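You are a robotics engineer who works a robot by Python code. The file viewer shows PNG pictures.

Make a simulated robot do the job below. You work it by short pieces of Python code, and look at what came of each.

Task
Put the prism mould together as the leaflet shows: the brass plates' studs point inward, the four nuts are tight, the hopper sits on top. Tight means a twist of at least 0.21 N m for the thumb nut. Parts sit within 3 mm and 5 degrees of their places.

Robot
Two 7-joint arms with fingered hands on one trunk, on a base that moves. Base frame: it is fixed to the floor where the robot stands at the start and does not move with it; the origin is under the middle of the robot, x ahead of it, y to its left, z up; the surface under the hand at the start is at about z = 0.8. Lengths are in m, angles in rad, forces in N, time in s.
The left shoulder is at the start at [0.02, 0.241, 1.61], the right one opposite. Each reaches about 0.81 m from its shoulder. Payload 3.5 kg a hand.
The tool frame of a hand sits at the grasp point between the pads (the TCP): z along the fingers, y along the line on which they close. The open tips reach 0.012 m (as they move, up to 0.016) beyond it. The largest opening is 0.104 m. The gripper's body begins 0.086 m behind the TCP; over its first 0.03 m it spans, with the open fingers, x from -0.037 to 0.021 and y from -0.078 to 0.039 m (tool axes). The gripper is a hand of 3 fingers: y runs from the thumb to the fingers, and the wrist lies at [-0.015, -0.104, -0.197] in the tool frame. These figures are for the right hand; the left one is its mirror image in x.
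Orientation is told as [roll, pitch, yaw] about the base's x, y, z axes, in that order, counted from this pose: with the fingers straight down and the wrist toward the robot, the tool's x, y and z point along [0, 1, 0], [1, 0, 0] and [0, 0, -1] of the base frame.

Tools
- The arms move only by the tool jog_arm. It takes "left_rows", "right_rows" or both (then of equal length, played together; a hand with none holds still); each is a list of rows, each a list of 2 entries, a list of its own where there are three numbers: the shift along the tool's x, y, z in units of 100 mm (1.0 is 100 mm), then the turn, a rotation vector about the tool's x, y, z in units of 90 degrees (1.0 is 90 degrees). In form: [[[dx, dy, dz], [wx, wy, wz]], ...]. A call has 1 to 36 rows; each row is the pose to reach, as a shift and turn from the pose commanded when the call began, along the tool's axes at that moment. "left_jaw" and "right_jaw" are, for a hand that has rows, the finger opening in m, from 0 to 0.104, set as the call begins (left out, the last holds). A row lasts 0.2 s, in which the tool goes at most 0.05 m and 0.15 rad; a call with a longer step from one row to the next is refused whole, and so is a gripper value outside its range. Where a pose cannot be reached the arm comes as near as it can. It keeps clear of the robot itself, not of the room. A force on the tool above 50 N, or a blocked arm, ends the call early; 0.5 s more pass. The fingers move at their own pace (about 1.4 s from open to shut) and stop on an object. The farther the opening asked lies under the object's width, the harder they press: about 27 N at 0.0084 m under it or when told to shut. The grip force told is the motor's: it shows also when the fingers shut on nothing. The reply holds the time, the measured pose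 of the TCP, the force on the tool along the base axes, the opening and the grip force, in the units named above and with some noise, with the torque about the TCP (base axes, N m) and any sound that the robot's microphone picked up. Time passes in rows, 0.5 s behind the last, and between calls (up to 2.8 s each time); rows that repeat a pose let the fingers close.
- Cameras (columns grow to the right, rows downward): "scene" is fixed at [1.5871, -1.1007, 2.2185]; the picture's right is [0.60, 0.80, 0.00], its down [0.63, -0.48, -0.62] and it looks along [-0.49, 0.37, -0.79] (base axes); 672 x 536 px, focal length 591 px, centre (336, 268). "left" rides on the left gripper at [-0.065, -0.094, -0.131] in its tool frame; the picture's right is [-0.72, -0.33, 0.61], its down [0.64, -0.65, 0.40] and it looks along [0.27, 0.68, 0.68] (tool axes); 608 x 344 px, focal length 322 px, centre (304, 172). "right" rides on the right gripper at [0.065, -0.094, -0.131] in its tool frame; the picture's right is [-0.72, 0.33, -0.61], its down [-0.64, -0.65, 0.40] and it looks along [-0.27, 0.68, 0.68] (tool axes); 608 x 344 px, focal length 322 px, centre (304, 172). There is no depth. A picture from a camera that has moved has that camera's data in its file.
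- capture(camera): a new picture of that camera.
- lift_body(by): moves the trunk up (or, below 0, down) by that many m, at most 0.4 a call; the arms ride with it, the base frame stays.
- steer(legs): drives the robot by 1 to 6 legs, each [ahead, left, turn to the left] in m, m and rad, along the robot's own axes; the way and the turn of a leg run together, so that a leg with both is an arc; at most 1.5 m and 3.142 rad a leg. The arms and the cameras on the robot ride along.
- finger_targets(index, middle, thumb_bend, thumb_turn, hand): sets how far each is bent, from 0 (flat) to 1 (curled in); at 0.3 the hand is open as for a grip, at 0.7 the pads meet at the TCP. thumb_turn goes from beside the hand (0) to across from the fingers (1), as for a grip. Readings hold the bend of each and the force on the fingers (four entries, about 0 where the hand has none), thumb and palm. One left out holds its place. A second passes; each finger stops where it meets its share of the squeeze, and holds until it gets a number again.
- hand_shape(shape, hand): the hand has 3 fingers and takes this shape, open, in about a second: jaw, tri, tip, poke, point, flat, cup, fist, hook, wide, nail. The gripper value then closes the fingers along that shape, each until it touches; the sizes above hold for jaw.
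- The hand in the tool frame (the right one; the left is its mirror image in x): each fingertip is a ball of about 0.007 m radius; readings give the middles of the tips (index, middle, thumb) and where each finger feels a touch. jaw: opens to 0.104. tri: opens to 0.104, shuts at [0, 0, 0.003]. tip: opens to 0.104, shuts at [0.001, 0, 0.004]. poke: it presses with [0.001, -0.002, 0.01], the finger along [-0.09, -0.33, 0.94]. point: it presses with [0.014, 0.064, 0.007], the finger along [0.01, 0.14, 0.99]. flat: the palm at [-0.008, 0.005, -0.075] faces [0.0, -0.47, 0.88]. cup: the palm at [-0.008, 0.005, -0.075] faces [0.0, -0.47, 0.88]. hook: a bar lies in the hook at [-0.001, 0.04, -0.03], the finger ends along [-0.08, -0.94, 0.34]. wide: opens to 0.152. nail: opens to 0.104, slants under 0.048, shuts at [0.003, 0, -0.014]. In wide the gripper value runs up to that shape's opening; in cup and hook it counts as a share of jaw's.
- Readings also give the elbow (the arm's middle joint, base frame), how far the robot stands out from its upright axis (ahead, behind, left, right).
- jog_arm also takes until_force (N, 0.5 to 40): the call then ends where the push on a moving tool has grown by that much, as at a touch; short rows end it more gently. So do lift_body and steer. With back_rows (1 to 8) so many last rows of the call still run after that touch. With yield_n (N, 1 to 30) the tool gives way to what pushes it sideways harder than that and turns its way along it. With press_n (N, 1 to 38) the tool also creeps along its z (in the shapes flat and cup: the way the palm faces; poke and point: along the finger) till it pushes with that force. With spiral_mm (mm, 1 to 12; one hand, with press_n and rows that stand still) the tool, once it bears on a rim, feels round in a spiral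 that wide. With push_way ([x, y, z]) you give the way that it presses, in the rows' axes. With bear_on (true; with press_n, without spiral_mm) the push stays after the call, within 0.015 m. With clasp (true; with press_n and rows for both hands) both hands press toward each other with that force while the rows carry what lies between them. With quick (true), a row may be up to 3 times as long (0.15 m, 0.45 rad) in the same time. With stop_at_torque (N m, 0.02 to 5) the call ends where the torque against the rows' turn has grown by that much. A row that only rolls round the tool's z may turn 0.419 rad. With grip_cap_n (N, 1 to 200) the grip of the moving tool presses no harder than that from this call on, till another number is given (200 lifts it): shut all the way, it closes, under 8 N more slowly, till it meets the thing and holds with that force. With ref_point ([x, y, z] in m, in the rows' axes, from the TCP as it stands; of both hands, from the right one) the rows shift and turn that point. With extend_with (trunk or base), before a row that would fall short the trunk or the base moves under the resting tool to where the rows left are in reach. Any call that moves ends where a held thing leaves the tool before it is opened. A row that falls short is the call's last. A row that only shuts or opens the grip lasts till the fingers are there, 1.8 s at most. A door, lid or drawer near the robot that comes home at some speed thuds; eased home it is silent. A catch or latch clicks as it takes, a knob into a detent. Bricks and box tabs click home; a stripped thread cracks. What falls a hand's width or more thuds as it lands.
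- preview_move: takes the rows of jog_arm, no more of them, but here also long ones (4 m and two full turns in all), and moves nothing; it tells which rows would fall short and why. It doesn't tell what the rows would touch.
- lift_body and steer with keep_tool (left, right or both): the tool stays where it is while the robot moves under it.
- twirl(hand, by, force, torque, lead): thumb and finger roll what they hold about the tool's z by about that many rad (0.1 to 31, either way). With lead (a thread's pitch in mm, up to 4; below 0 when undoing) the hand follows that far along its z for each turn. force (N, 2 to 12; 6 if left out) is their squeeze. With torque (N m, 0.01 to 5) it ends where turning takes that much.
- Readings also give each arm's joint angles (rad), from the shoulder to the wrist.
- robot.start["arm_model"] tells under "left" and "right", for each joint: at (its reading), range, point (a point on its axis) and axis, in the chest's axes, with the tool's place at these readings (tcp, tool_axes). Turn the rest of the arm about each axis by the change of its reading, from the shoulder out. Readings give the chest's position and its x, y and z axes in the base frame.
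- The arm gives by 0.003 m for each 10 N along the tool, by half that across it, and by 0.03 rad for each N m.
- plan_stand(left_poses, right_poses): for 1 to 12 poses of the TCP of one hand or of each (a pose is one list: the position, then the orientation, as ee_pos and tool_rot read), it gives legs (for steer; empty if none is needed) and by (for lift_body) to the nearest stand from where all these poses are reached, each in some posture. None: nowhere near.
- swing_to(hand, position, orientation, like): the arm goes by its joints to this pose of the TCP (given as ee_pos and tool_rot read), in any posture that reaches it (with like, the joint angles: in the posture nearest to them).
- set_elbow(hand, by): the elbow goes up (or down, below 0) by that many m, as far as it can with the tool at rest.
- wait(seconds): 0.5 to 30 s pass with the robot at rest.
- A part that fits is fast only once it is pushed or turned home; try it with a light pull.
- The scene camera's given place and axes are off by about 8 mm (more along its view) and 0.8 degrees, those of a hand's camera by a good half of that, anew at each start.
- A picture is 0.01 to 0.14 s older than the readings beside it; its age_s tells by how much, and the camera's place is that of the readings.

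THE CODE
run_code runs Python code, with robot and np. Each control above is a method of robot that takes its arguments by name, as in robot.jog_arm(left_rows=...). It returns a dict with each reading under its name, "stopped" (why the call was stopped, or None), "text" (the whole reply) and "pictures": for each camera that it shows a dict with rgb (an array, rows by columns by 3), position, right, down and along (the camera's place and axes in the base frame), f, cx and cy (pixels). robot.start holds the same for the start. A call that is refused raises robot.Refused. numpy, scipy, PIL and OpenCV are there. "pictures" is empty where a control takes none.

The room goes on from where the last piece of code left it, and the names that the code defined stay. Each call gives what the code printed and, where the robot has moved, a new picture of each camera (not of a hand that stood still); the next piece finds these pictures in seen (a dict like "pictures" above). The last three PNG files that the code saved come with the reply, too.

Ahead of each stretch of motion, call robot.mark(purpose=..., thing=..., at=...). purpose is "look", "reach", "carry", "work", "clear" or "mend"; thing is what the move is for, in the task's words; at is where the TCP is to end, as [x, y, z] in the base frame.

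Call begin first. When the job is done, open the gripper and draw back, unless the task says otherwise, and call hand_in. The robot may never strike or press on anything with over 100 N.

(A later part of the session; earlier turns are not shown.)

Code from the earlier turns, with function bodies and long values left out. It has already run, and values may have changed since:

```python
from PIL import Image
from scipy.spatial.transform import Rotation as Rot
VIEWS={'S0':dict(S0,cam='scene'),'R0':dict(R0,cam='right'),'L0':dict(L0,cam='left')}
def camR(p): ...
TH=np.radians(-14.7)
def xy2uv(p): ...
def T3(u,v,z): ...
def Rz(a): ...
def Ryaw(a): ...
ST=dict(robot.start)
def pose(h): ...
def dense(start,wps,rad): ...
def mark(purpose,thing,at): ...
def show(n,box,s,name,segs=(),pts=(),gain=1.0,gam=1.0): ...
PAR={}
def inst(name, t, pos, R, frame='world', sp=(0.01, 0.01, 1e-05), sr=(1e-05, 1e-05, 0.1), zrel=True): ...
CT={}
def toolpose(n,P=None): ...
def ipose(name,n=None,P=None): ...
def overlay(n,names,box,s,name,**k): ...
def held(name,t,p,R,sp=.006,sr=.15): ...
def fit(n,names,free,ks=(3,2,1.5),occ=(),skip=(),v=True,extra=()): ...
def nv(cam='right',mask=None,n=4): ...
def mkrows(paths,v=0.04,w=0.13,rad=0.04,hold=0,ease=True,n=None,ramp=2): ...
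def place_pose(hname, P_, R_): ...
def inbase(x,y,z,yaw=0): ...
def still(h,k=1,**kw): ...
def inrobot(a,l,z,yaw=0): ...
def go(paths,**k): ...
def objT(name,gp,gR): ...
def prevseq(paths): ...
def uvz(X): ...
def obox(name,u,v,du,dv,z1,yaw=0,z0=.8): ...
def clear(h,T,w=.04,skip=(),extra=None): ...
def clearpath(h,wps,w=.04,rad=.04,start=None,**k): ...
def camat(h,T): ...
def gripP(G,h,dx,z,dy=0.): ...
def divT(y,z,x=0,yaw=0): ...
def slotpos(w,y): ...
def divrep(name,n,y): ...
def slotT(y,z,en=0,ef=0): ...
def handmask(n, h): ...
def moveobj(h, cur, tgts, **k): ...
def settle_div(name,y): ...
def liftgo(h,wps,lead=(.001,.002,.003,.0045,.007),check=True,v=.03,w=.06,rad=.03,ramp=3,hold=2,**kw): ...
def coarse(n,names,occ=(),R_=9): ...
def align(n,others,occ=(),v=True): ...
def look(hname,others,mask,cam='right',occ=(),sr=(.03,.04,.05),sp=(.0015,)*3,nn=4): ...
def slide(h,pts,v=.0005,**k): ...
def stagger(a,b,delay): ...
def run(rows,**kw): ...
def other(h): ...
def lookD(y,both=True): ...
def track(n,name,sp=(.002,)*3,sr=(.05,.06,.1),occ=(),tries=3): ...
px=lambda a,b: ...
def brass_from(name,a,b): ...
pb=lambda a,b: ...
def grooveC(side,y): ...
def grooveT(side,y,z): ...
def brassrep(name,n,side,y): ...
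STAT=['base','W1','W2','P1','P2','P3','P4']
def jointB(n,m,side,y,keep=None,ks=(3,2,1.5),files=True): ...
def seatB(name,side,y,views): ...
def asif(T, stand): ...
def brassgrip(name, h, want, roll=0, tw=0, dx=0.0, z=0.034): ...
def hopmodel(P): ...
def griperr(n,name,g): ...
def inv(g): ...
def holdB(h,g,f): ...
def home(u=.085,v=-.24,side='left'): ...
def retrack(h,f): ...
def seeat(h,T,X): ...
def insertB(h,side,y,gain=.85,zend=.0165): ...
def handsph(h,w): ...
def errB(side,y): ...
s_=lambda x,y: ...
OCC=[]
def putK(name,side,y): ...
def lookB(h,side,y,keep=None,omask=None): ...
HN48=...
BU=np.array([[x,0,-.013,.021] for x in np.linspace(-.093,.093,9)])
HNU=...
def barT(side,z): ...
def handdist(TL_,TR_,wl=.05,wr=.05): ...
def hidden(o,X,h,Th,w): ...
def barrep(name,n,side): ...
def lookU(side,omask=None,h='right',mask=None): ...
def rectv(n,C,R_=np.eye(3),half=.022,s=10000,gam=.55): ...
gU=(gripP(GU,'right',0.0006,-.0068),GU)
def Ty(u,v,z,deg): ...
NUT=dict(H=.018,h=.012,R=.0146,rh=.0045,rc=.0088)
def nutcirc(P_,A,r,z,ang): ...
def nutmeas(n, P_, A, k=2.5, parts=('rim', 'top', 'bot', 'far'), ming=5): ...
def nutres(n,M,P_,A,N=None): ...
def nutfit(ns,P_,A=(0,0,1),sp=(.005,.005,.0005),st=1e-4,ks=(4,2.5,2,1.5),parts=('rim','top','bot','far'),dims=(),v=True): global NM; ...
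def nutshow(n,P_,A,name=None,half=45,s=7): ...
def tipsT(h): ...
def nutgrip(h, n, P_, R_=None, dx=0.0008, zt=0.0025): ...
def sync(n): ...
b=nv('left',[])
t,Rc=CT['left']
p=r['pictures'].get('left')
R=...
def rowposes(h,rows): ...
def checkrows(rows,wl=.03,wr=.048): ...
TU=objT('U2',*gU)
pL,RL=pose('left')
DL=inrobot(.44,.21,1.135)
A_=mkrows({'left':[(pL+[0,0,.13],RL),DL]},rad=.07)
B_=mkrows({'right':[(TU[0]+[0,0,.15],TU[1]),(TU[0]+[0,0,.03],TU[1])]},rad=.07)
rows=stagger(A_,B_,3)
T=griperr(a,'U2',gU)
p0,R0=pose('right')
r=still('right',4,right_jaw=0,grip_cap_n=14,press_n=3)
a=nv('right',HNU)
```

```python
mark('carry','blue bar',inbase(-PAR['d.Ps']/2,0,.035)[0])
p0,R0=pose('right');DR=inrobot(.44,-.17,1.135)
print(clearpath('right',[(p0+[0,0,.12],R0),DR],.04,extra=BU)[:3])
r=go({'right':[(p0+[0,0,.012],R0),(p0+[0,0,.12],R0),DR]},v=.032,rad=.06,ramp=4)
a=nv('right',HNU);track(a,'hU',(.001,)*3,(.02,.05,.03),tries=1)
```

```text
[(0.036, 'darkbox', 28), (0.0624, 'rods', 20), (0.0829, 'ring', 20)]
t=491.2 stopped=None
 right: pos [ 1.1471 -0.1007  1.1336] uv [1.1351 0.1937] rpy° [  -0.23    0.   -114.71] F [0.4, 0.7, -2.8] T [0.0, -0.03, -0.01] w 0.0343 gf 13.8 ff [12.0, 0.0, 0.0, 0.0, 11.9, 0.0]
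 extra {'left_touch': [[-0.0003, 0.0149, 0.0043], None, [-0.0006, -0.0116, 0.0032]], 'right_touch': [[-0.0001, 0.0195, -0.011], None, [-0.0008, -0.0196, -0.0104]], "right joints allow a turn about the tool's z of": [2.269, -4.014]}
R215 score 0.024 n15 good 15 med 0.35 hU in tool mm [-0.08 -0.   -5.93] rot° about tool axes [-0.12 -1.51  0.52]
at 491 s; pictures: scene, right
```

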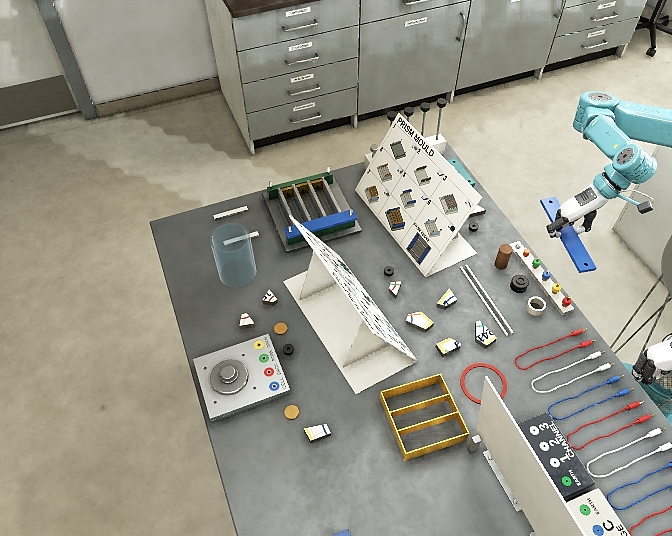

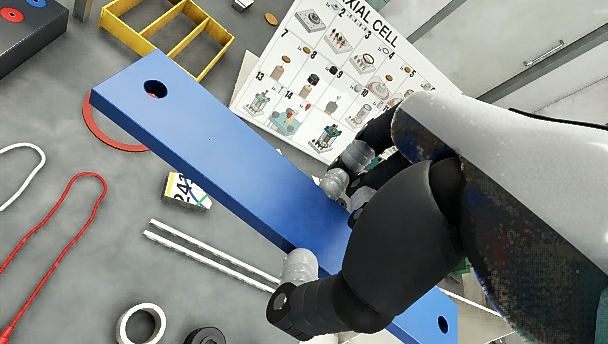

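```python
for UY in(np.pi/2,-np.pi/2):
    T=place_pose('hU',*barT(-1,.0765));y=np.degrees(np.arctan2(T[1][1,1],T[1][0,1])-TH);print(UY,y)
    if abs(y)<90:break
def postT(sx,sy,z):return inbase(sx*PAR['d.Ps']/2,sy*PAR['d.Hs']/2,z)[0]
for stand in[(.05,-.24,0),(.03,-.26,0),(.07,-.22,0)]:
    print('==',stand)
    prevseq({'right':[asif(place_pose('hU',*barT(-1,z)),stand) for z in(.15,.04)]})
    for yaw in(-25,-40):
        prevseq({'left':[asif((postT(-1,-1,z),Ryaw(TH+np.radians(yaw))),stand) for z in(.15,.06)]})
```

```text
1.5707963267948966 -1.095042677991481
== (0.05, -0.24, 0)
every row is in reach
right fingertips at the last pose, as now bent (base frame): [[1.312, -0.135, 0.862], [1.312, -0.107, 0.907], [1.332, -0.09, 0.863]]
every row is in reach
left fingertips at the last pose, as now bent (base frame): [[1.215, -0.084, 0.87], [1.238, -0.076, 0.933], [1.244, -0.059, 0.871]]
every row is in reach
left fingertips at the last pose, as now bent (base frame): [[1.212, -0.079, 0.87], [1.236, -0.078, 0.933], [1.247, -0.063, 0.871]]
== (0.03, -0.26, 0)
every row is in reach
right fingertips at the last pose, as now bent (base frame): [[1.322, -0.162, 0.862], [1.322, -0.133, 0.907], [1.342, -0.116, 0.863]]
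every row is in reach
left fingertips at the last pose, as now bent (base frame): [[1.225, -0.11, 0.87], [1.248, -0.103, 0.933], [1.254, -0.086, 0.871]]
every row is in reach
left fingertips at the last pose, as now bent (base frame): [[1.222, -0.106, 0.87], [1.246, -0.104, 0.933], [1.257, -0.089, 0.871]]
== (0.07, -0.22, 0)
every row is in reach
right fingertips at the last pose, as now bent (base frame): [[1.302, -0.109, 0.862], [1.302, -0.08, 0.907], [1.322, -0.063, 0.863]]
every row is in reach
left fingertips at the last pose, as now bent (base frame): [[1.205, -0.057, 0.87], [1.228, -0.05, 0.933], [1.234, -0.032, 0.871]]
every row is in reach
left fingertips at the last pose, as now bent (base frame): [[1.203, -0.053, 0.87], [1.226, -0.051, 0.933], [1.237, -0.036, 0.871]]
at 491 s; pictures: scene
```

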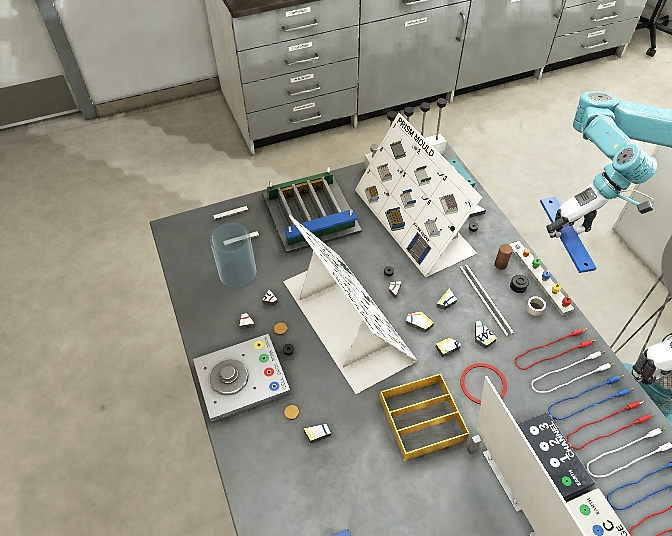

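```python
r=home(u=.04,v=-.25,side='left')
a=nv('right',HNU);track(a,'hU',(.001,)*3,(.02,.05,.03),tries=1)
```

```text
t=500.3 stopped=None
 extra {'left_touch': [[-0.0003, 0.0147, 0.0043], None, [0.0001, -0.012, 0.0023]], 'right_touch': [[-0.0007, 0.0194, -0.0111], None, [-0.0009, -0.0199, -0.0117]], 'cut short': 'leg 2'}
t=503.9 stopped=None
 right: pos [ 0.359  -0.5214  1.1334] uv [ 0.4796 -0.4132] rpy° [  0.    -0.11 -14.27] F [0.1, -0.4, -2.1] T [0.03, 0.0, 0.01] w 0.0338 gf 13.3 ff [12.8, 0.0, 0.0, 0.0, 12.7, 0.1]
 left: pos [ 0.4554 -0.1546  1.1336] uv [ 0.4797 -0.034 ] rpy° [ -0.06   0.06 -14.9 ] F [0.4, -0.3, 0.2] T [-0.02, -0.01, 0.02] w 0.0231 gf 9.0 ff [7.1, 0.1, 0.0, 0.1, 7.1, 0.0]
 extra {'left_touch': [[0.0005, 0.015, 0.0042], None, [-0.0001, -0.0123, 0.0025]], 'right_touch': [[-0.0013, 0.0205, -0.0114], None, [-0.0025, -0.0201, -0.0113]]}
base uv [ 0.0412 -0.2478] hd -14.73 chest [ 0.0656 -0.2445] 1.2927 [[0.9656, -0.2508, -0.0684], [0.2514, 0.9679, 0.0003], [0.0662, -0.0175, 0.9977]] out [0.503, 0.24, 0.538, 0.516] trunk [-0.388, 0.367]
  right q [1.44, 0.834, -1.199, 2.274, 0.969, -1.682, 1.293] elbow [ 0.3043 -0.6918] 1.2594
  left q [1.215, 0.92, -0.927, 2.29, 0.949, -1.714, 1.112] elbow [0.2735 0.2201] 1.2252
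R216 score 0.025 n14 good 12 med 0.44 hU in tool mm [-1.06  0.52 -5.92] rot° about tool axes [ 0.66 -2.31 -1.75]
at 504 s; pictures: scene, right, left
```

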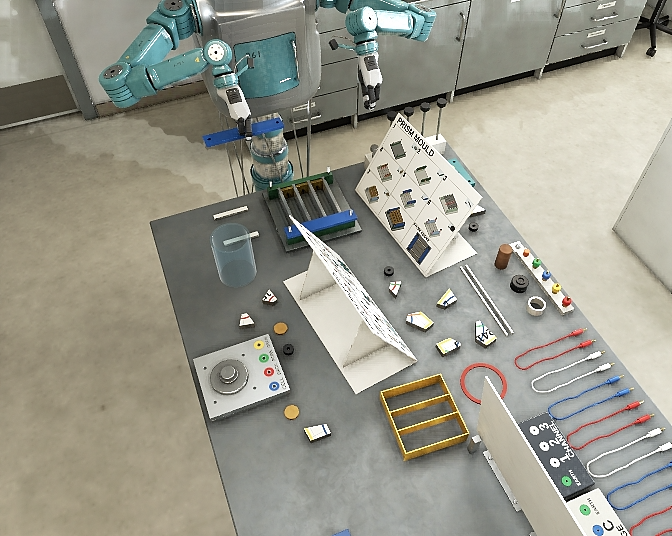

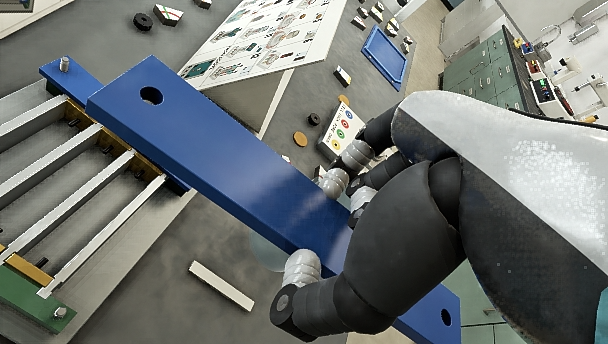

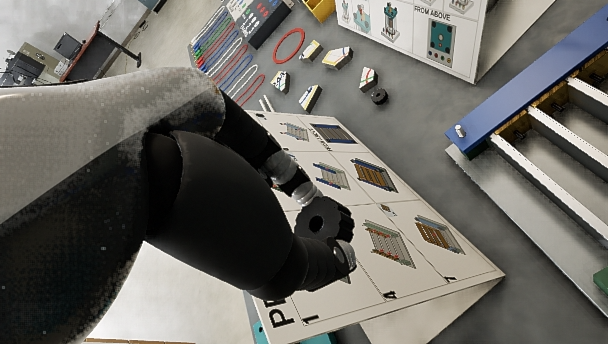

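```python
UY=np.pi/2
T=place_pose('hU',*barT(-1,.0775));p0,R0=pose('right')
w=[(T[0]+[0,0,.10]+T3(0,-.02,0)-T3(0,0,0),T[1]),T]
print(clearpath('right',w,.04,extra=BU,rad=.07))
pos,rs=dense(pose('right'),w,.07);print(min(handdist(pose('left'),(p,R),.03,.04) for p,R in zip(pos[::10],rs[::10].as_matrix())))
mark('carry','blue bar',place_pose('hU',*barT(-1,.04))[0])
r=go({'right':w},v=.032,rad=.07,ramp=4)
a=nv('right',HNU,4);track(a,'hU',(.0007,)*3,(.02,.03,.02),tries=2);align(a,STAT,['hU']+OCC);barrep('hU',a,-1)
overlay(a,['hU']+STAT,(0,0,608,344),2.2,'o.png',gam=.7)
```

```text
[(-0.01, 'post-1-1', 20), (-0.0031, 'post-11', 28), (0.0198, 'wall-1', 20), (0.2039, 'beaker', 20)]
0.14083348037555699
t=506.9 stopped=None
 right: pos [ 0.3541 -0.3464  0.8846] uv [ 0.4304 -0.2452] rpy° [  2.18  -0.86 -17.99] F [-0.1, 0.1, -2.1] T [-0.01, 0.03, -0.02] w 0.0337 gf 13.8 ff [11.7, 0.1, 0.0, 0.0, 11.7, 0.0]
 extra {'left_touch': [[0.0005, 0.0145, 0.0048], None, [0.0002, -0.0118, 0.0028]], 'right_touch': [[0.0003, 0.0205, -0.0111], None, [-0.0013, -0.02, -0.011]], "right joints allow a turn about the tool's z of": [1.571, -1.571]}
R217 score 0.024 n15 good 15 med 0.72 hU in tool mm [-0.27  0.05 -6.25] rot° about tool axes [ 0.8  -1.35  0.14]
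R217:base n15 med0.68 out3 | R217:W1 n6 med0.17 out0 | R217:W2 n10 med0.28 out0 | R217:P1 n8 med0.53 out0 | R217:P2 n11 med0.26 out0 | R217:P3 n10 med0.62 out0
 right hole off post mm [-2.55  0.96 75.4 ] | left  hole off post mm [ 3.69  0.84 78.36] | lean° [ 0.   -0.86]
at 507 s; pictures: scene, right, o.png
```

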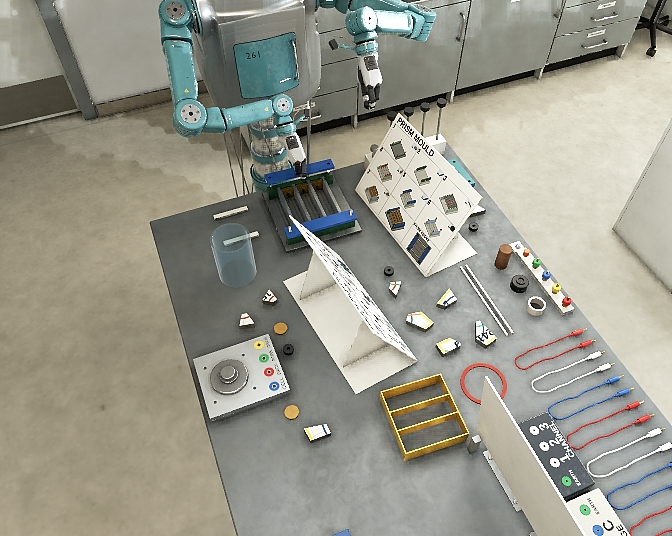

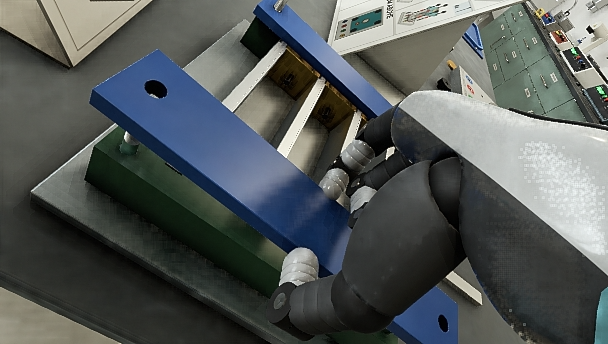

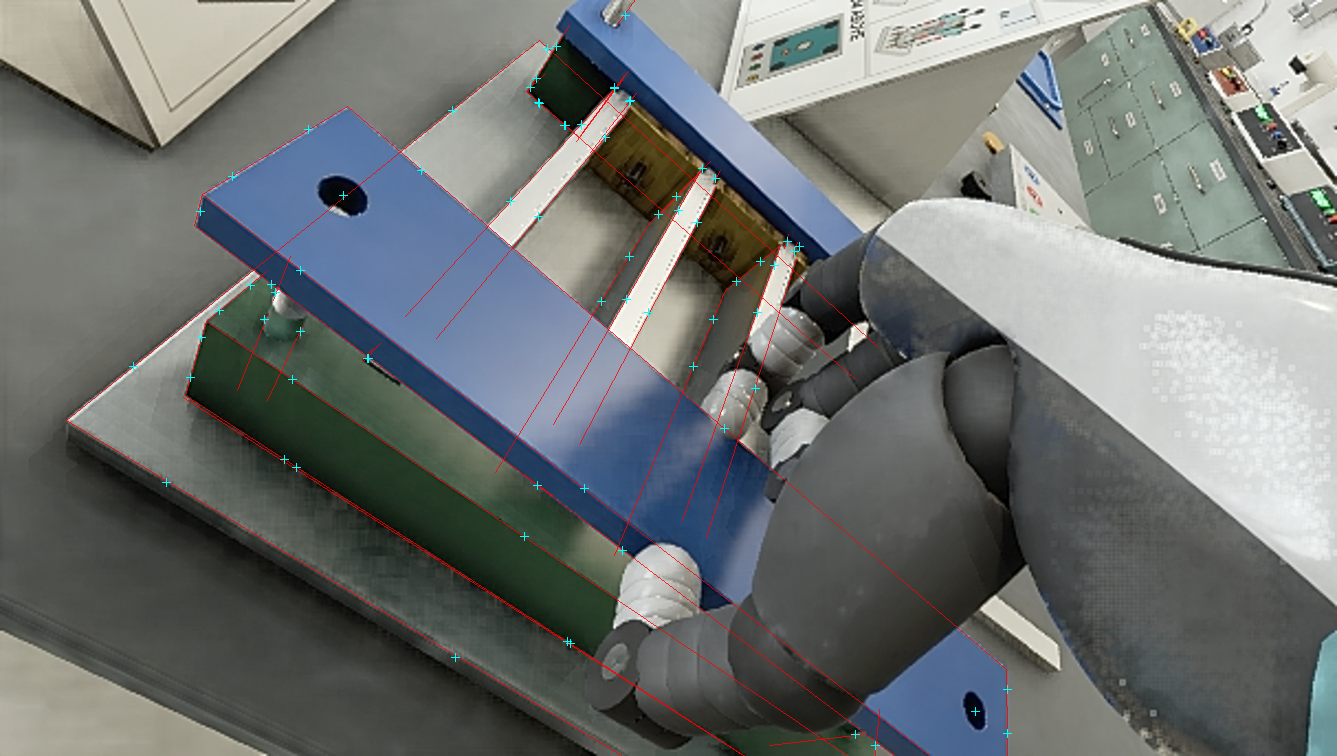

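```python
def curpose(name,n):
    h=VIEWS[n]['cam'];p,R=ipose(name,n);return p,R
def moverel(h,n,name,tgts,**k):
    # rigid moves, counted from the aligned picture n
    tp,tR=toolpose(n);cur=ipose(name,n);p0,R0=pose(h);w=[]
    for P_,R_ in tgts:
        D=R_@cur[1].T;Pn=P_+D@(tp-cur[0]);w.append((p0+(Pn-tp),D@R0))
    return go({h:w},**k)
r=moverel('right',a,'hU',[barT(-1,.0735)],v=.002,w=.01,ramp=1,check=False)
a=nv('right',HNU,4);track(a,'hU',(.0007,)*3,(.02,.03,.02),tries=2);align(a,STAT,['hU']+OCC);barrep('hU',a,-1)
overlay(a,['hU']+STAT,(0,0,608,344),2.2,'o.png',gam=.7)
```

```text
t=508.2 stopped=None
 right: pos [ 0.354  -0.3473  0.8807] uv [ 0.4305 -0.2461] rpy° [  1.72  -0.69 -16.56] F [0.0, 0.5, -2.5] T [-0.01, 0.01, 0.0] w 0.0337 gf 13.7 ff [11.7, 0.0, 0.0, 0.0, 11.7, 0.0]
 extra {'left_touch': [[0.0009, 0.0156, 0.004], None, [-0.0001, -0.0124, 0.0022]], 'right_touch': [[-0.0003, 0.0193, -0.0104], None, [-0.0016, -0.019, -0.011]], "right joints allow a turn about the tool's z of": [1.571, -1.571]}
R218 score 0.024 n15 good 15 med 0.88 hU in tool mm [-0.31  0.01 -6.32] rot° about tool axes [ 0.85 -1.29  0.13]
R218:base n13 med0.44 out3 | R218:W1 n6 med0.31 out0 | R218:W2 n9 med0.15 out0 | R218:P1 n6 med0.36 out0 | R218:P2 n11 med0.11 out0 | R218:P3 n8 med0.49 out0
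 right hole off post mm [ 0.03  0.1  73.14] | left  hole off post mm [ 1.1   0.09 74.75] | lean° [ 0.2  -0.47]
at 508 s; pictures: scene, right, o.png
```

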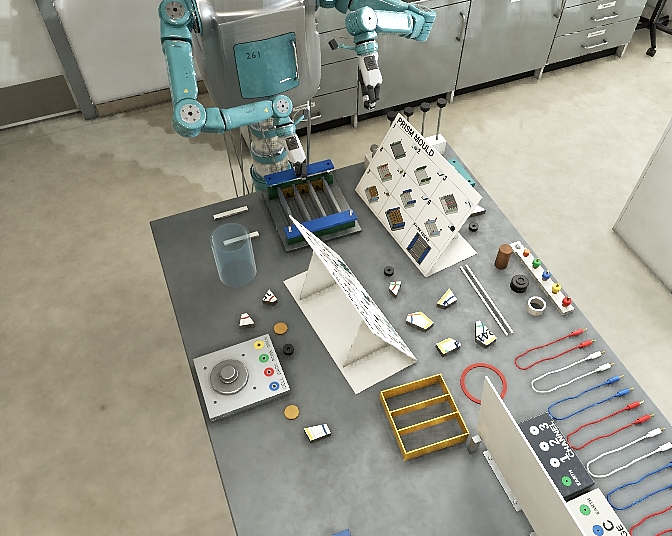

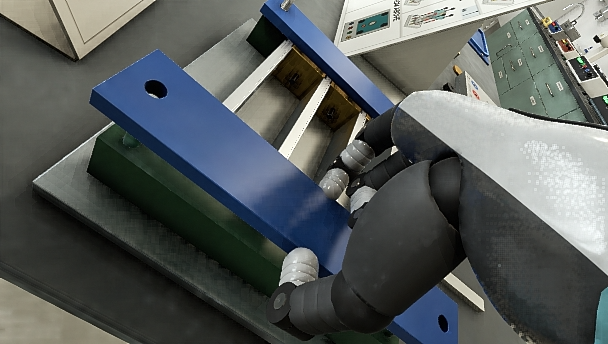

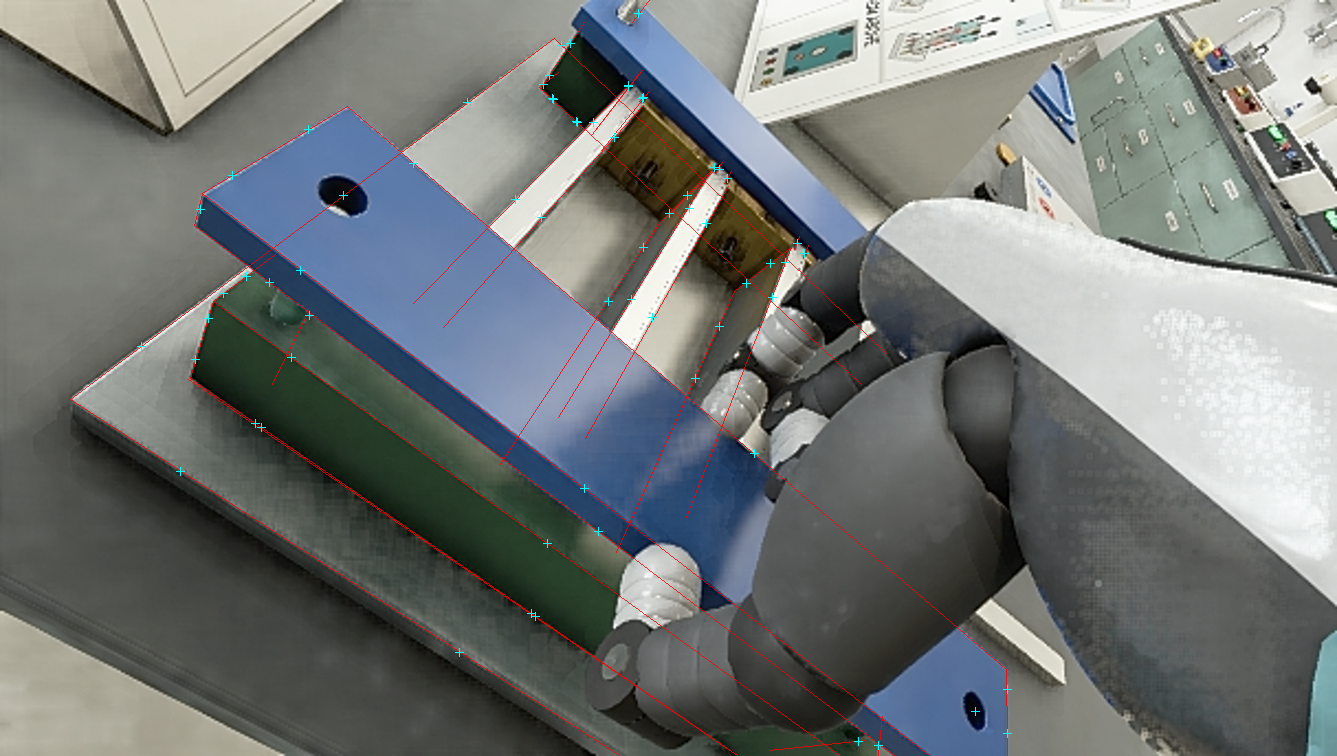

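```python
r=moverel('right',a,'hU',[barT(-1,.0727),barT(-1,.066)],v=.001,w=.004,rad=.0005,ramp=1,check=False,until_force=3)
a=nv('right',HNU,4);track(a,'hU',(.0007,)*3,(.02,.03,.02),tries=1);align(a,STAT,['hU']+OCC);barrep('hU',a,-1)
```

```text
t=510.4 stopped=stopped in row 8 (right hand): the force on the tool changed by as much as was asked; the commanded pose now lies on the row's line, as far along as the tool got
 right: pos [ 0.3525 -0.3473  0.8783] uv [ 0.4291 -0.2465] rpy° [  1.03  -0.86 -15.99] F [0.1, -0.7, -2.6] T [0.01, -0.01, -0.01] w 0.0338 gf 13.8 ff [12.7, 0.0, 0.0, 0.0, 12.8, 0.1]
 extra {'left_touch': [[-0.0002, 0.0148, 0.0039], None, [-0.0004, -0.0126, 0.003]], 'right_touch': [[-0.0009, 0.0203, -0.0117], None, [-0.0014, -0.0195, -0.0108]], "right joints allow a turn about the tool's z of": [1.571, -1.571], 'stopped in row 8 (right hand)': "the force on the tool changed by as much as was asked; the commanded pose now lies on the row's line, as far along as the tool got"}
R219 score 0.024 n15 good 14 med 0.46 hU in tool mm [-0.85  0.46 -5.77] rot° about tool axes [ 0.6  -1.38 -1.31]
R219:base n11 med0.35 out4 | R219:W1 n6 med0.17 out0 | R219:W2 n8 med0.25 out0 | R219:P1 n8 med0.86 out0 | R219:P2 n11 med0.57 out0 | R219:P3 n9 med0.42 out0
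 right hole off post mm [ 2.83 -0.9  70.48] | left  hole off post mm [-2.76 -0.98 69.62] | lean° [-0.3   0.24]
at 510 s; pictures: scene
```

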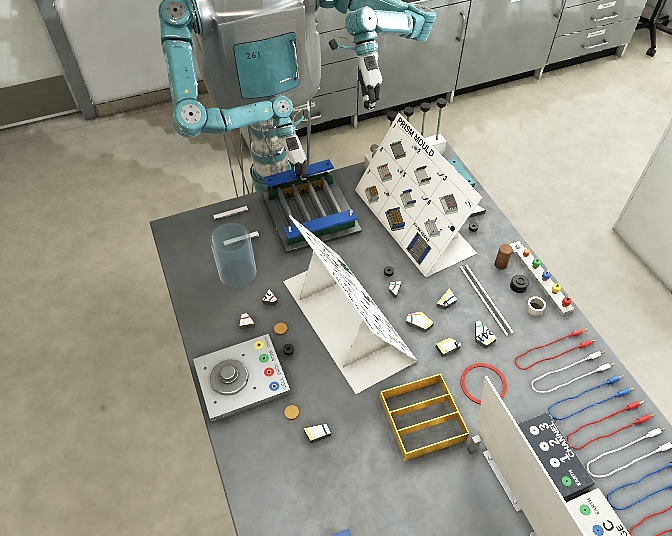

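```python
overlay(a,['hU']+STAT,(0,0,608,344),2.2,'o.png',gam=.7)
print(ST['right_fingertips'],ST['right_bend'],VIEWS['R218']['tips'],VIEWS['R217']['tips'],VIEWS['R216']['tips'],VIEWS['R215']['tips'],VIEWS['R214']['tips'])
d=np.abs(VIEWS['R219']['rgb'].astype(int)-VIEWS['R218']['rgb'].astype(int)).clip(0,60)*4
Image.fromarray(d.astype(np.uint8)).resize((1216,688)).save('d.png')
```

```text
[[0.0015, 0.0236, -0.0135], [-0.0091, -0.0016, -0.059], [-0.0003, -0.0259, -0.0144]] [0.68, 1.0, 0.47, 1.0] [[ 0.0015  0.0236 -0.0135]
 [-0.0091 -0.0016 -0.059 ]
 [ 0.0005 -0.0267 -0.0143]] [[ 0.0015  0.0236 -0.0135]
 [-0.0091 -0.0016 -0.059 ]
 [ 0.0005 -0.0267 -0.0143]] [[ 0.0015  0.0236 -0.0135]
 [-0.0091 -0.0016 -0.059 ]
 [-0.0003 -0.0262 -0.015 ]] [[ 0.0015  0.0235 -0.0142]
 [-0.0091 -0.0016 -0.059 ]
 [ 0.0012 -0.0268 -0.0149]] [[ 0.0015  0.0235 -0.0142]
 [-0.0089 -0.0037 -0.0595]
 [ 0.0012 -0.0268 -0.0149]]
at 510 s; pictures: o.png, d.png
```

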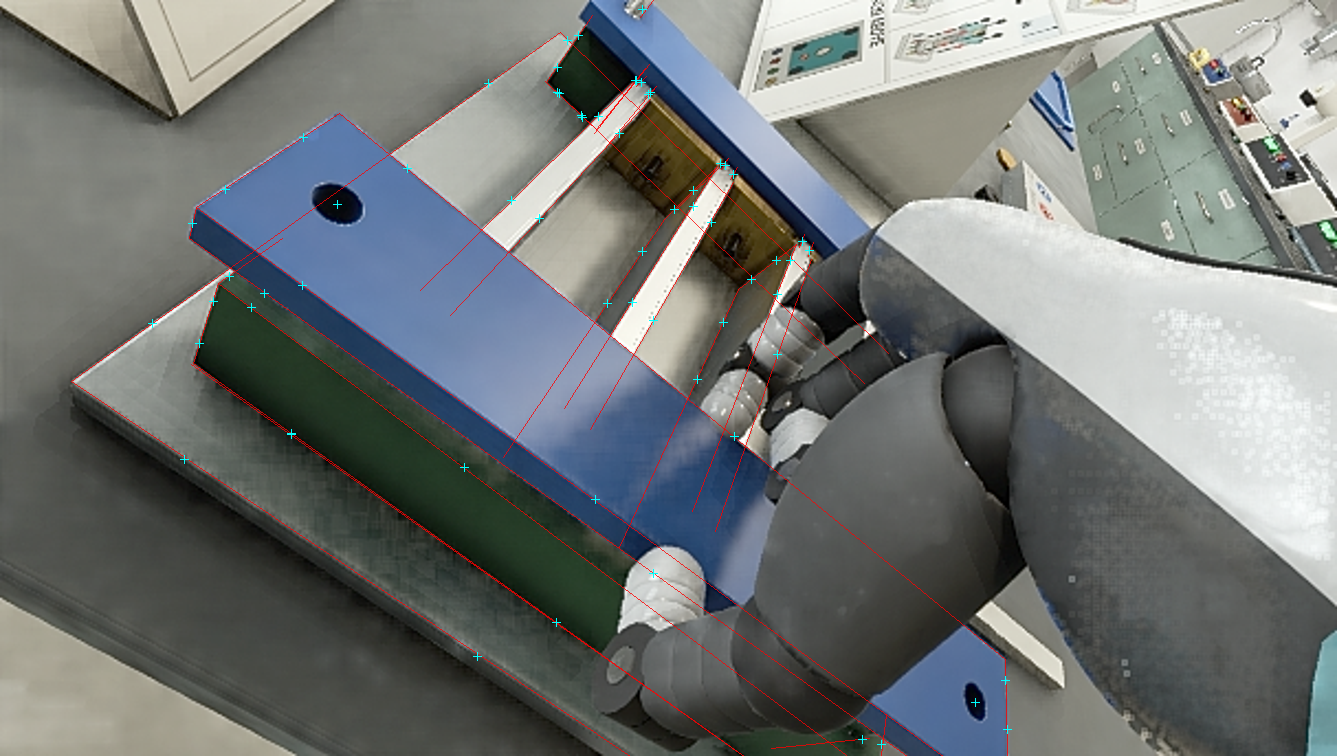

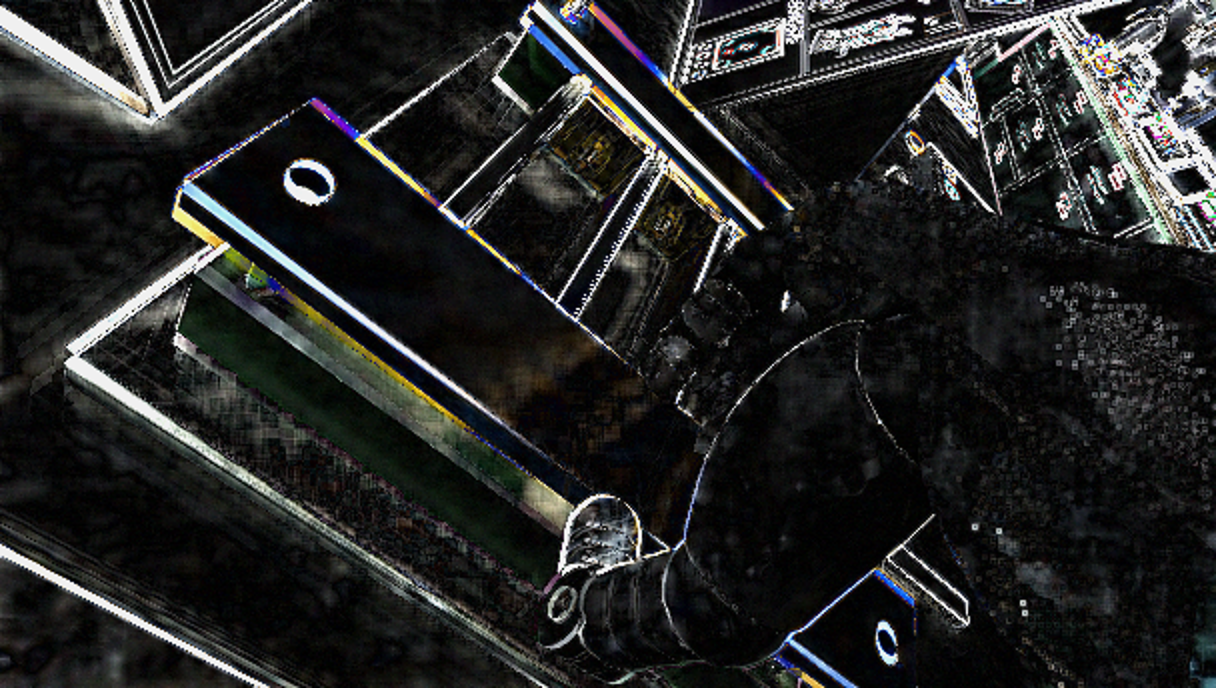

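```python
r=moverel('right',a,'hU',[barT(-1,.0704),barT(-1,.066)],v=.001,w=.005,rad=.0003,ramp=1,check=False,until_force=4)
a=nv('right',HNU,4);track(a,'hU',(.0007,)*3,(.02,.03,.02),tries=1);align(a,STAT,['hU']+OCC,v=False);barrep('hU',a,-1)
overlay(a,['hU']+STAT,(0,0,608,344),2.2,'o.png',gam=.7)
```

```text
t=513.1 stopped=None
 right: pos [ 0.3516 -0.3453  0.8746] uv [ 0.4277 -0.2448] rpy° [  1.15  -0.52 -17.59] F [-1.1, -0.7, -1.9] T [0.03, -0.03, 0.02] w 0.0337 gf 13.8 ff [11.7, 0.0, 0.0, 0.0, 12.3, 0.1]
 extra {'left_touch': [[-0.0003, 0.0148, 0.0042], None, [0.0003, -0.0122, 0.0034]], 'right_touch': [[0.0003, 0.0195, -0.0109], None, [-0.0008, -0.0198, -0.0109]], "right joints allow a turn about the tool's z of": [1.571, -1.571]}
R220 score 0.024 n13 good 13 med 0.30 hU in tool mm [-0.86  0.03 -6.04] rot° about tool axes [ 0.84 -3.28 -0.13]
 right hole off post mm [-2.93  0.25 69.93] | left  hole off post mm [ 0.94  0.09 62.86] | lean° [0.4  2.04]
at 513 s; pictures: scene, right, o.png
```

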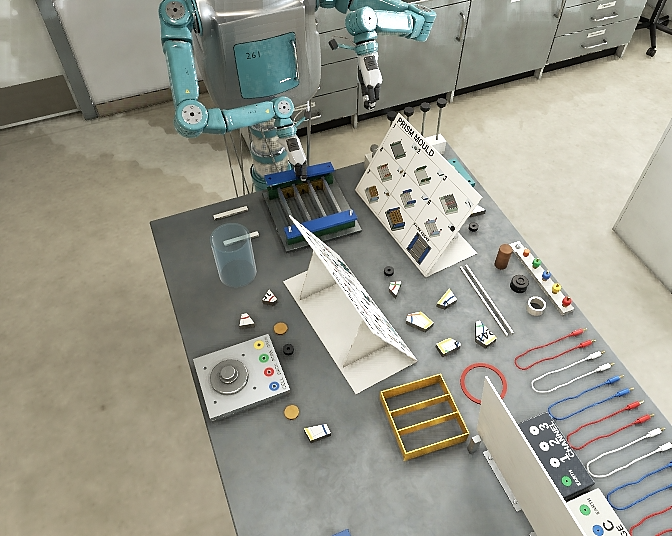

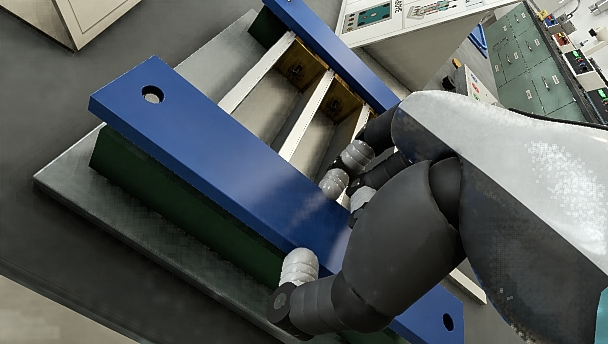

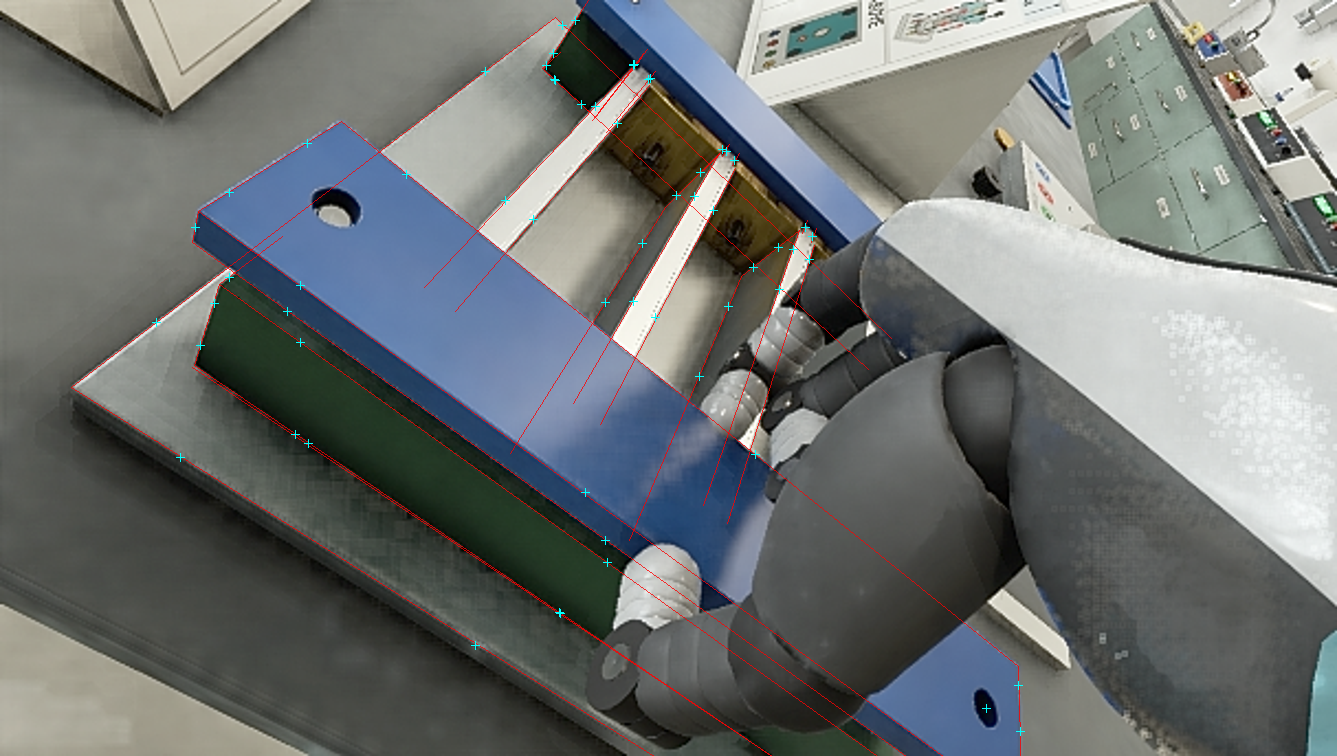

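```python
bR=ipose('base')[1];cur=ipose('hU',a);piv=postT(-1,1,.065)
D=Rz(.0037/.198);Pn=piv+D@(cur[0]-piv)+bR@np.array([-.0005,0,-.0004])
r=moverel('right',a,'hU',[(Pn,D@cur[1])],v=.0006,w=.003,ramp=1,check=False)
a=nv('right',HNU,4);track(a,'hU',(.0007,)*3,(.02,.03,.02),tries=1);align(a,STAT,['hU']+OCC,v=False);barrep('hU',a,-1)
show(a,(0,0,608,344),2.2,'o.png',gam=.7)
```

```text
t=514.6 stopped=None
 right: pos [ 0.354  -0.3454  0.8747] uv [ 0.4301 -0.2443] rpy° [  1.26  -0.4  -16.56] F [-0.1, 0.0, -2.1] T [0.0, 0.03, -0.01] w 0.0334 gf 13.7 ff [11.6, 0.0, 0.0, 0.1, 11.6, 0.0]
 extra {'left_touch': [[-0.0003, 0.0147, 0.0034], None, [-0.0002, -0.0121, 0.0033]], 'right_touch': [[0.0005, 0.0195, -0.0114], None, [0.0004, -0.0198, -0.0107]], "right joints allow a turn about the tool's z of": [1.571, -1.571]}
R221 score 0.024 n15 good 13 med 0.54 hU in tool mm [-0.66  0.16 -5.86] rot° about tool axes [ 0.57 -2.89 -0.13]
 right hole off post mm [-0.16  0.26 68.32] | left  hole off post mm [ 1.16  0.18 62.73] | lean° [0.18 1.61]
at 515 s; pictures: scene, o.png
```

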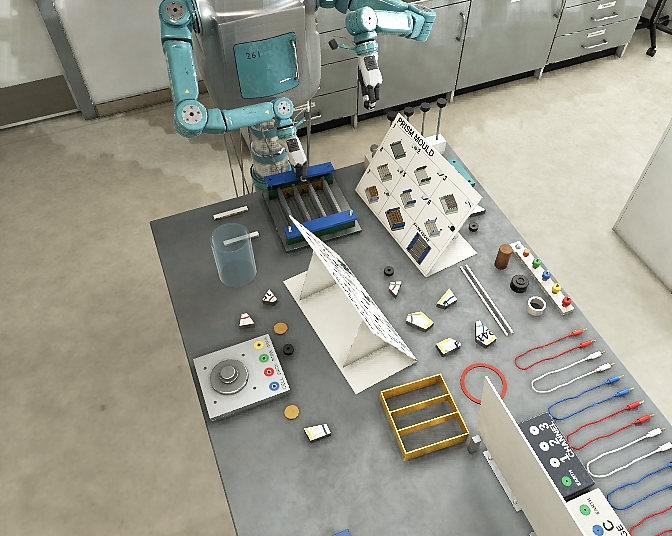

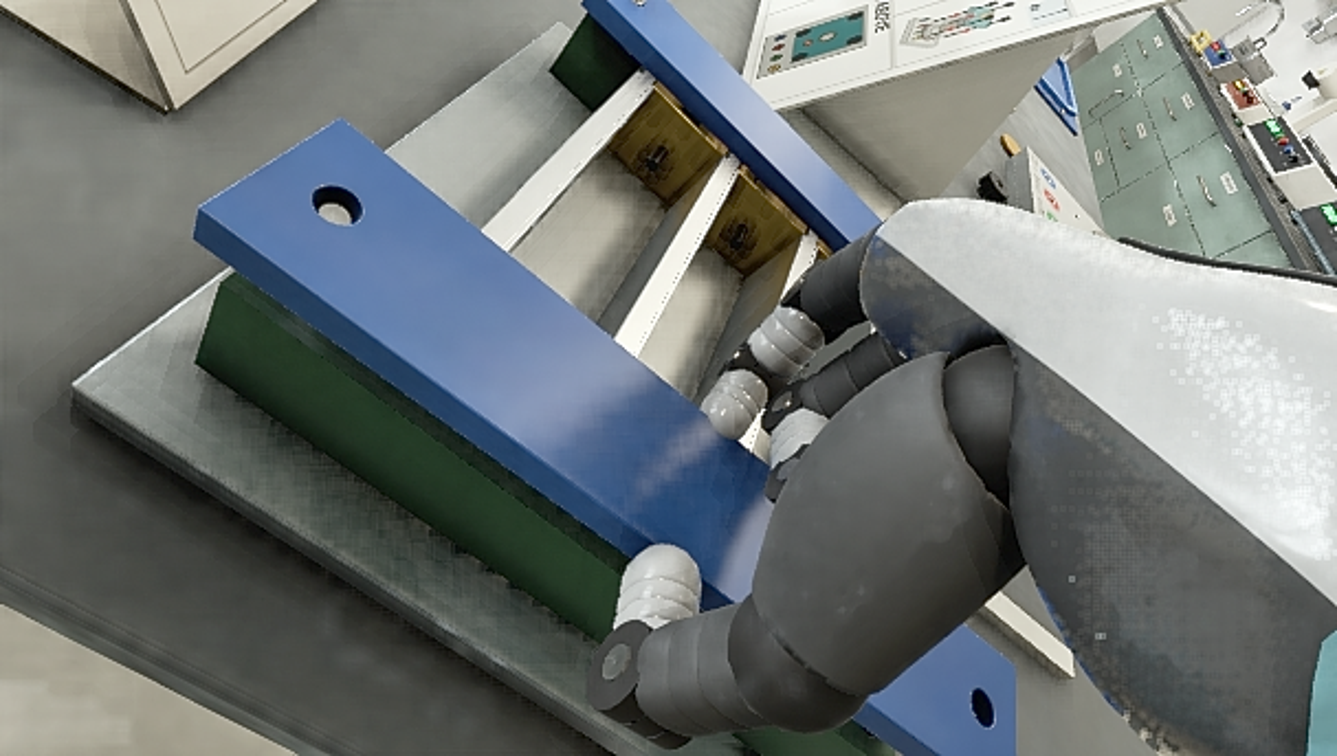

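```python
r=moverel('right',a,'hU',[barT(-1,.060),barT(-1,.0385)],v=.003,w=.012,rad=.002,ramp=2,check=False,until_force=7)
a=nv('right',HNU,4);track(a,'hU',(.0007,)*3,(.02,.03,.02),tries=1);align(a,STAT,['hU']+OCC,v=False);barrep('hU',a,-1)
```

```text
t=517.5 stopped=None
 right: pos [ 0.3534 -0.3461  0.8487] uv [ 0.4297 -0.2451] rpy° [  2.86  -0.63 -16.04] F [-0.3, 0.6, 2.7] T [-0.05, 0.04, -0.08] w 0.0337 gf 13.8 ff [13.0, 0.0, 0.0, 0.0, 13.3, 0.1]
 extra {'left_touch': [[-0.0006, 0.0146, 0.0047], None, [-0.0001, -0.0129, 0.0033]], 'right_touch': [[-0.0003, 0.02, -0.0117], None, [-0.001, -0.0187, -0.01]], "right joints allow a turn about the tool's z of": [1.92, -1.571]}
R222 score 0.024 n11 good 10 med 0.65 hU in tool mm [-0.57 -0.28 -6.65] rot° about tool axes [ 1.55 -2.67 -0.06]
 right hole off post mm [ 0.38  0.56 40.44] | left  hole off post mm [-0.57  0.56 41.54] | lean° [ 0.84 -0.31]
at 518 s; pictures: scene, right
```

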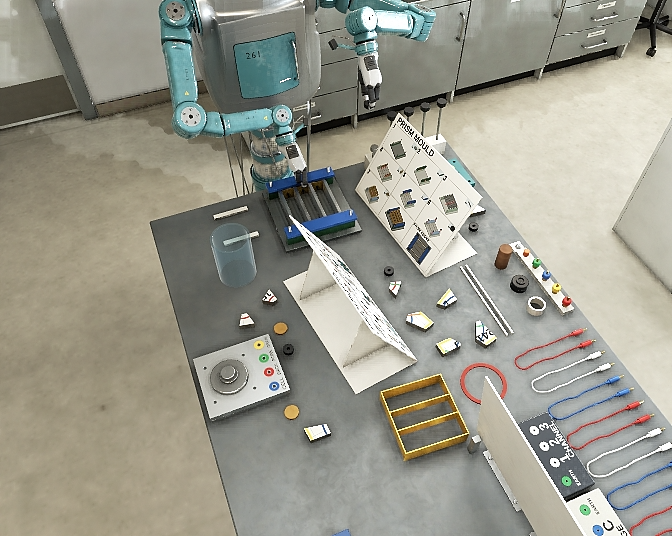

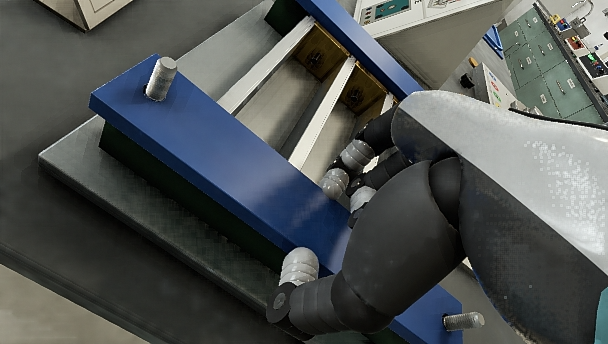

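```python
show(a,(130,45,200,115),10,'post.png',gam=.8)
p,R=ipose('hU',a);bp,bR=ipose('base')
inst('V2','blue',[-PAR['d.Ps']/2,0,PAR['d.Hb']+.040],Rz(UY),frame='base',sp=(.001,.001,.001),sr=(.005,.005,.01))
obox('bar-1',*xy2uv(barT(-1,0)[0]),.04,.226,.8636,yaw=-1.6);obox('bar1',*xy2uv(barT(1,0)[0]),.04,.226,.8636,yaw=-1.6)
NIN={'left':np.array([.0003,.0012,-.0035])}
def nutT(h,sx,sy,zb,yaw):
    # tool pose with the nut's underside zb above the plate, on that post's axis
    R=Ryaw(TH+np.radians(yaw));return postT(sx,sy,zb+NUT['H'])-R@NIN[h],R
TL=nutT('left',-1,-1,.077,-22);X=postT(-1,-1,.075)
VR=Ty(.46,-.53,.955,62)
print('right sees',seeat('right',VR,X),seeat('right',VR,postT(-1,1,.06)),seeat('right',VR,postT(1,-1,.06)),'hidden by left',hidden(VR[0]+VR[1]@CT['right'][0],X-[0,0,.0],'left',TL,.03),'own',hidden(VR[0]+VR[1]@CT['right'][0],X,'right',VR,.048))
print('left sees',seeat('left',TL,postT(1,-1,.06)),seeat('left',TL,inbase(-.13,-.13,0)[0]),handdist(TL,VR,.03,.048))
p0,R0=pose('right');pL,RL=pose('left')
A_=mkrows({'right':[(p0+[0,0,.075],R0),(T3(.44,-.40,.96),Ryaw(TH+np.radians(28))),VR]},rad=.05)
B_=mkrows({'left':[(T3(.44,-.25,1.02),Ryaw(TH+np.radians(-16))),(TL[0]+[0,0,.05],TL[1]),TL]},rad=.05)
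rows=stagger(A_,B_,4);checkrows(rows);print(robot.preview_move(**rows)['text'])
```

```text
right sees [215.  48. 286.] [228. -54. 394.] [364. 136. 409.] hidden by left 0.015051193726864283 own 0.04375428394139529
left sees [217. 139. 346.] [440. 253. 214.] 0.1046339973533236
16 rows; hands apart 0.104 left (0.0167, 'post-1-1', 0) right (0.003, 'bar-1', 0)
every row is in reach
left fingertips at the last pose, as now bent (base frame): [[0.34, -0.453, 0.901], [0.328, -0.433, 0.964], [0.31, -0.431, 0.902]]
right fingertips at the last pose, as now bent (base frame): [[0.325, -0.61, 0.966], [0.315, -0.637, 1.012], [0.292, -0.648, 0.968]]
at 518 s; pictures: scene, post.png
```

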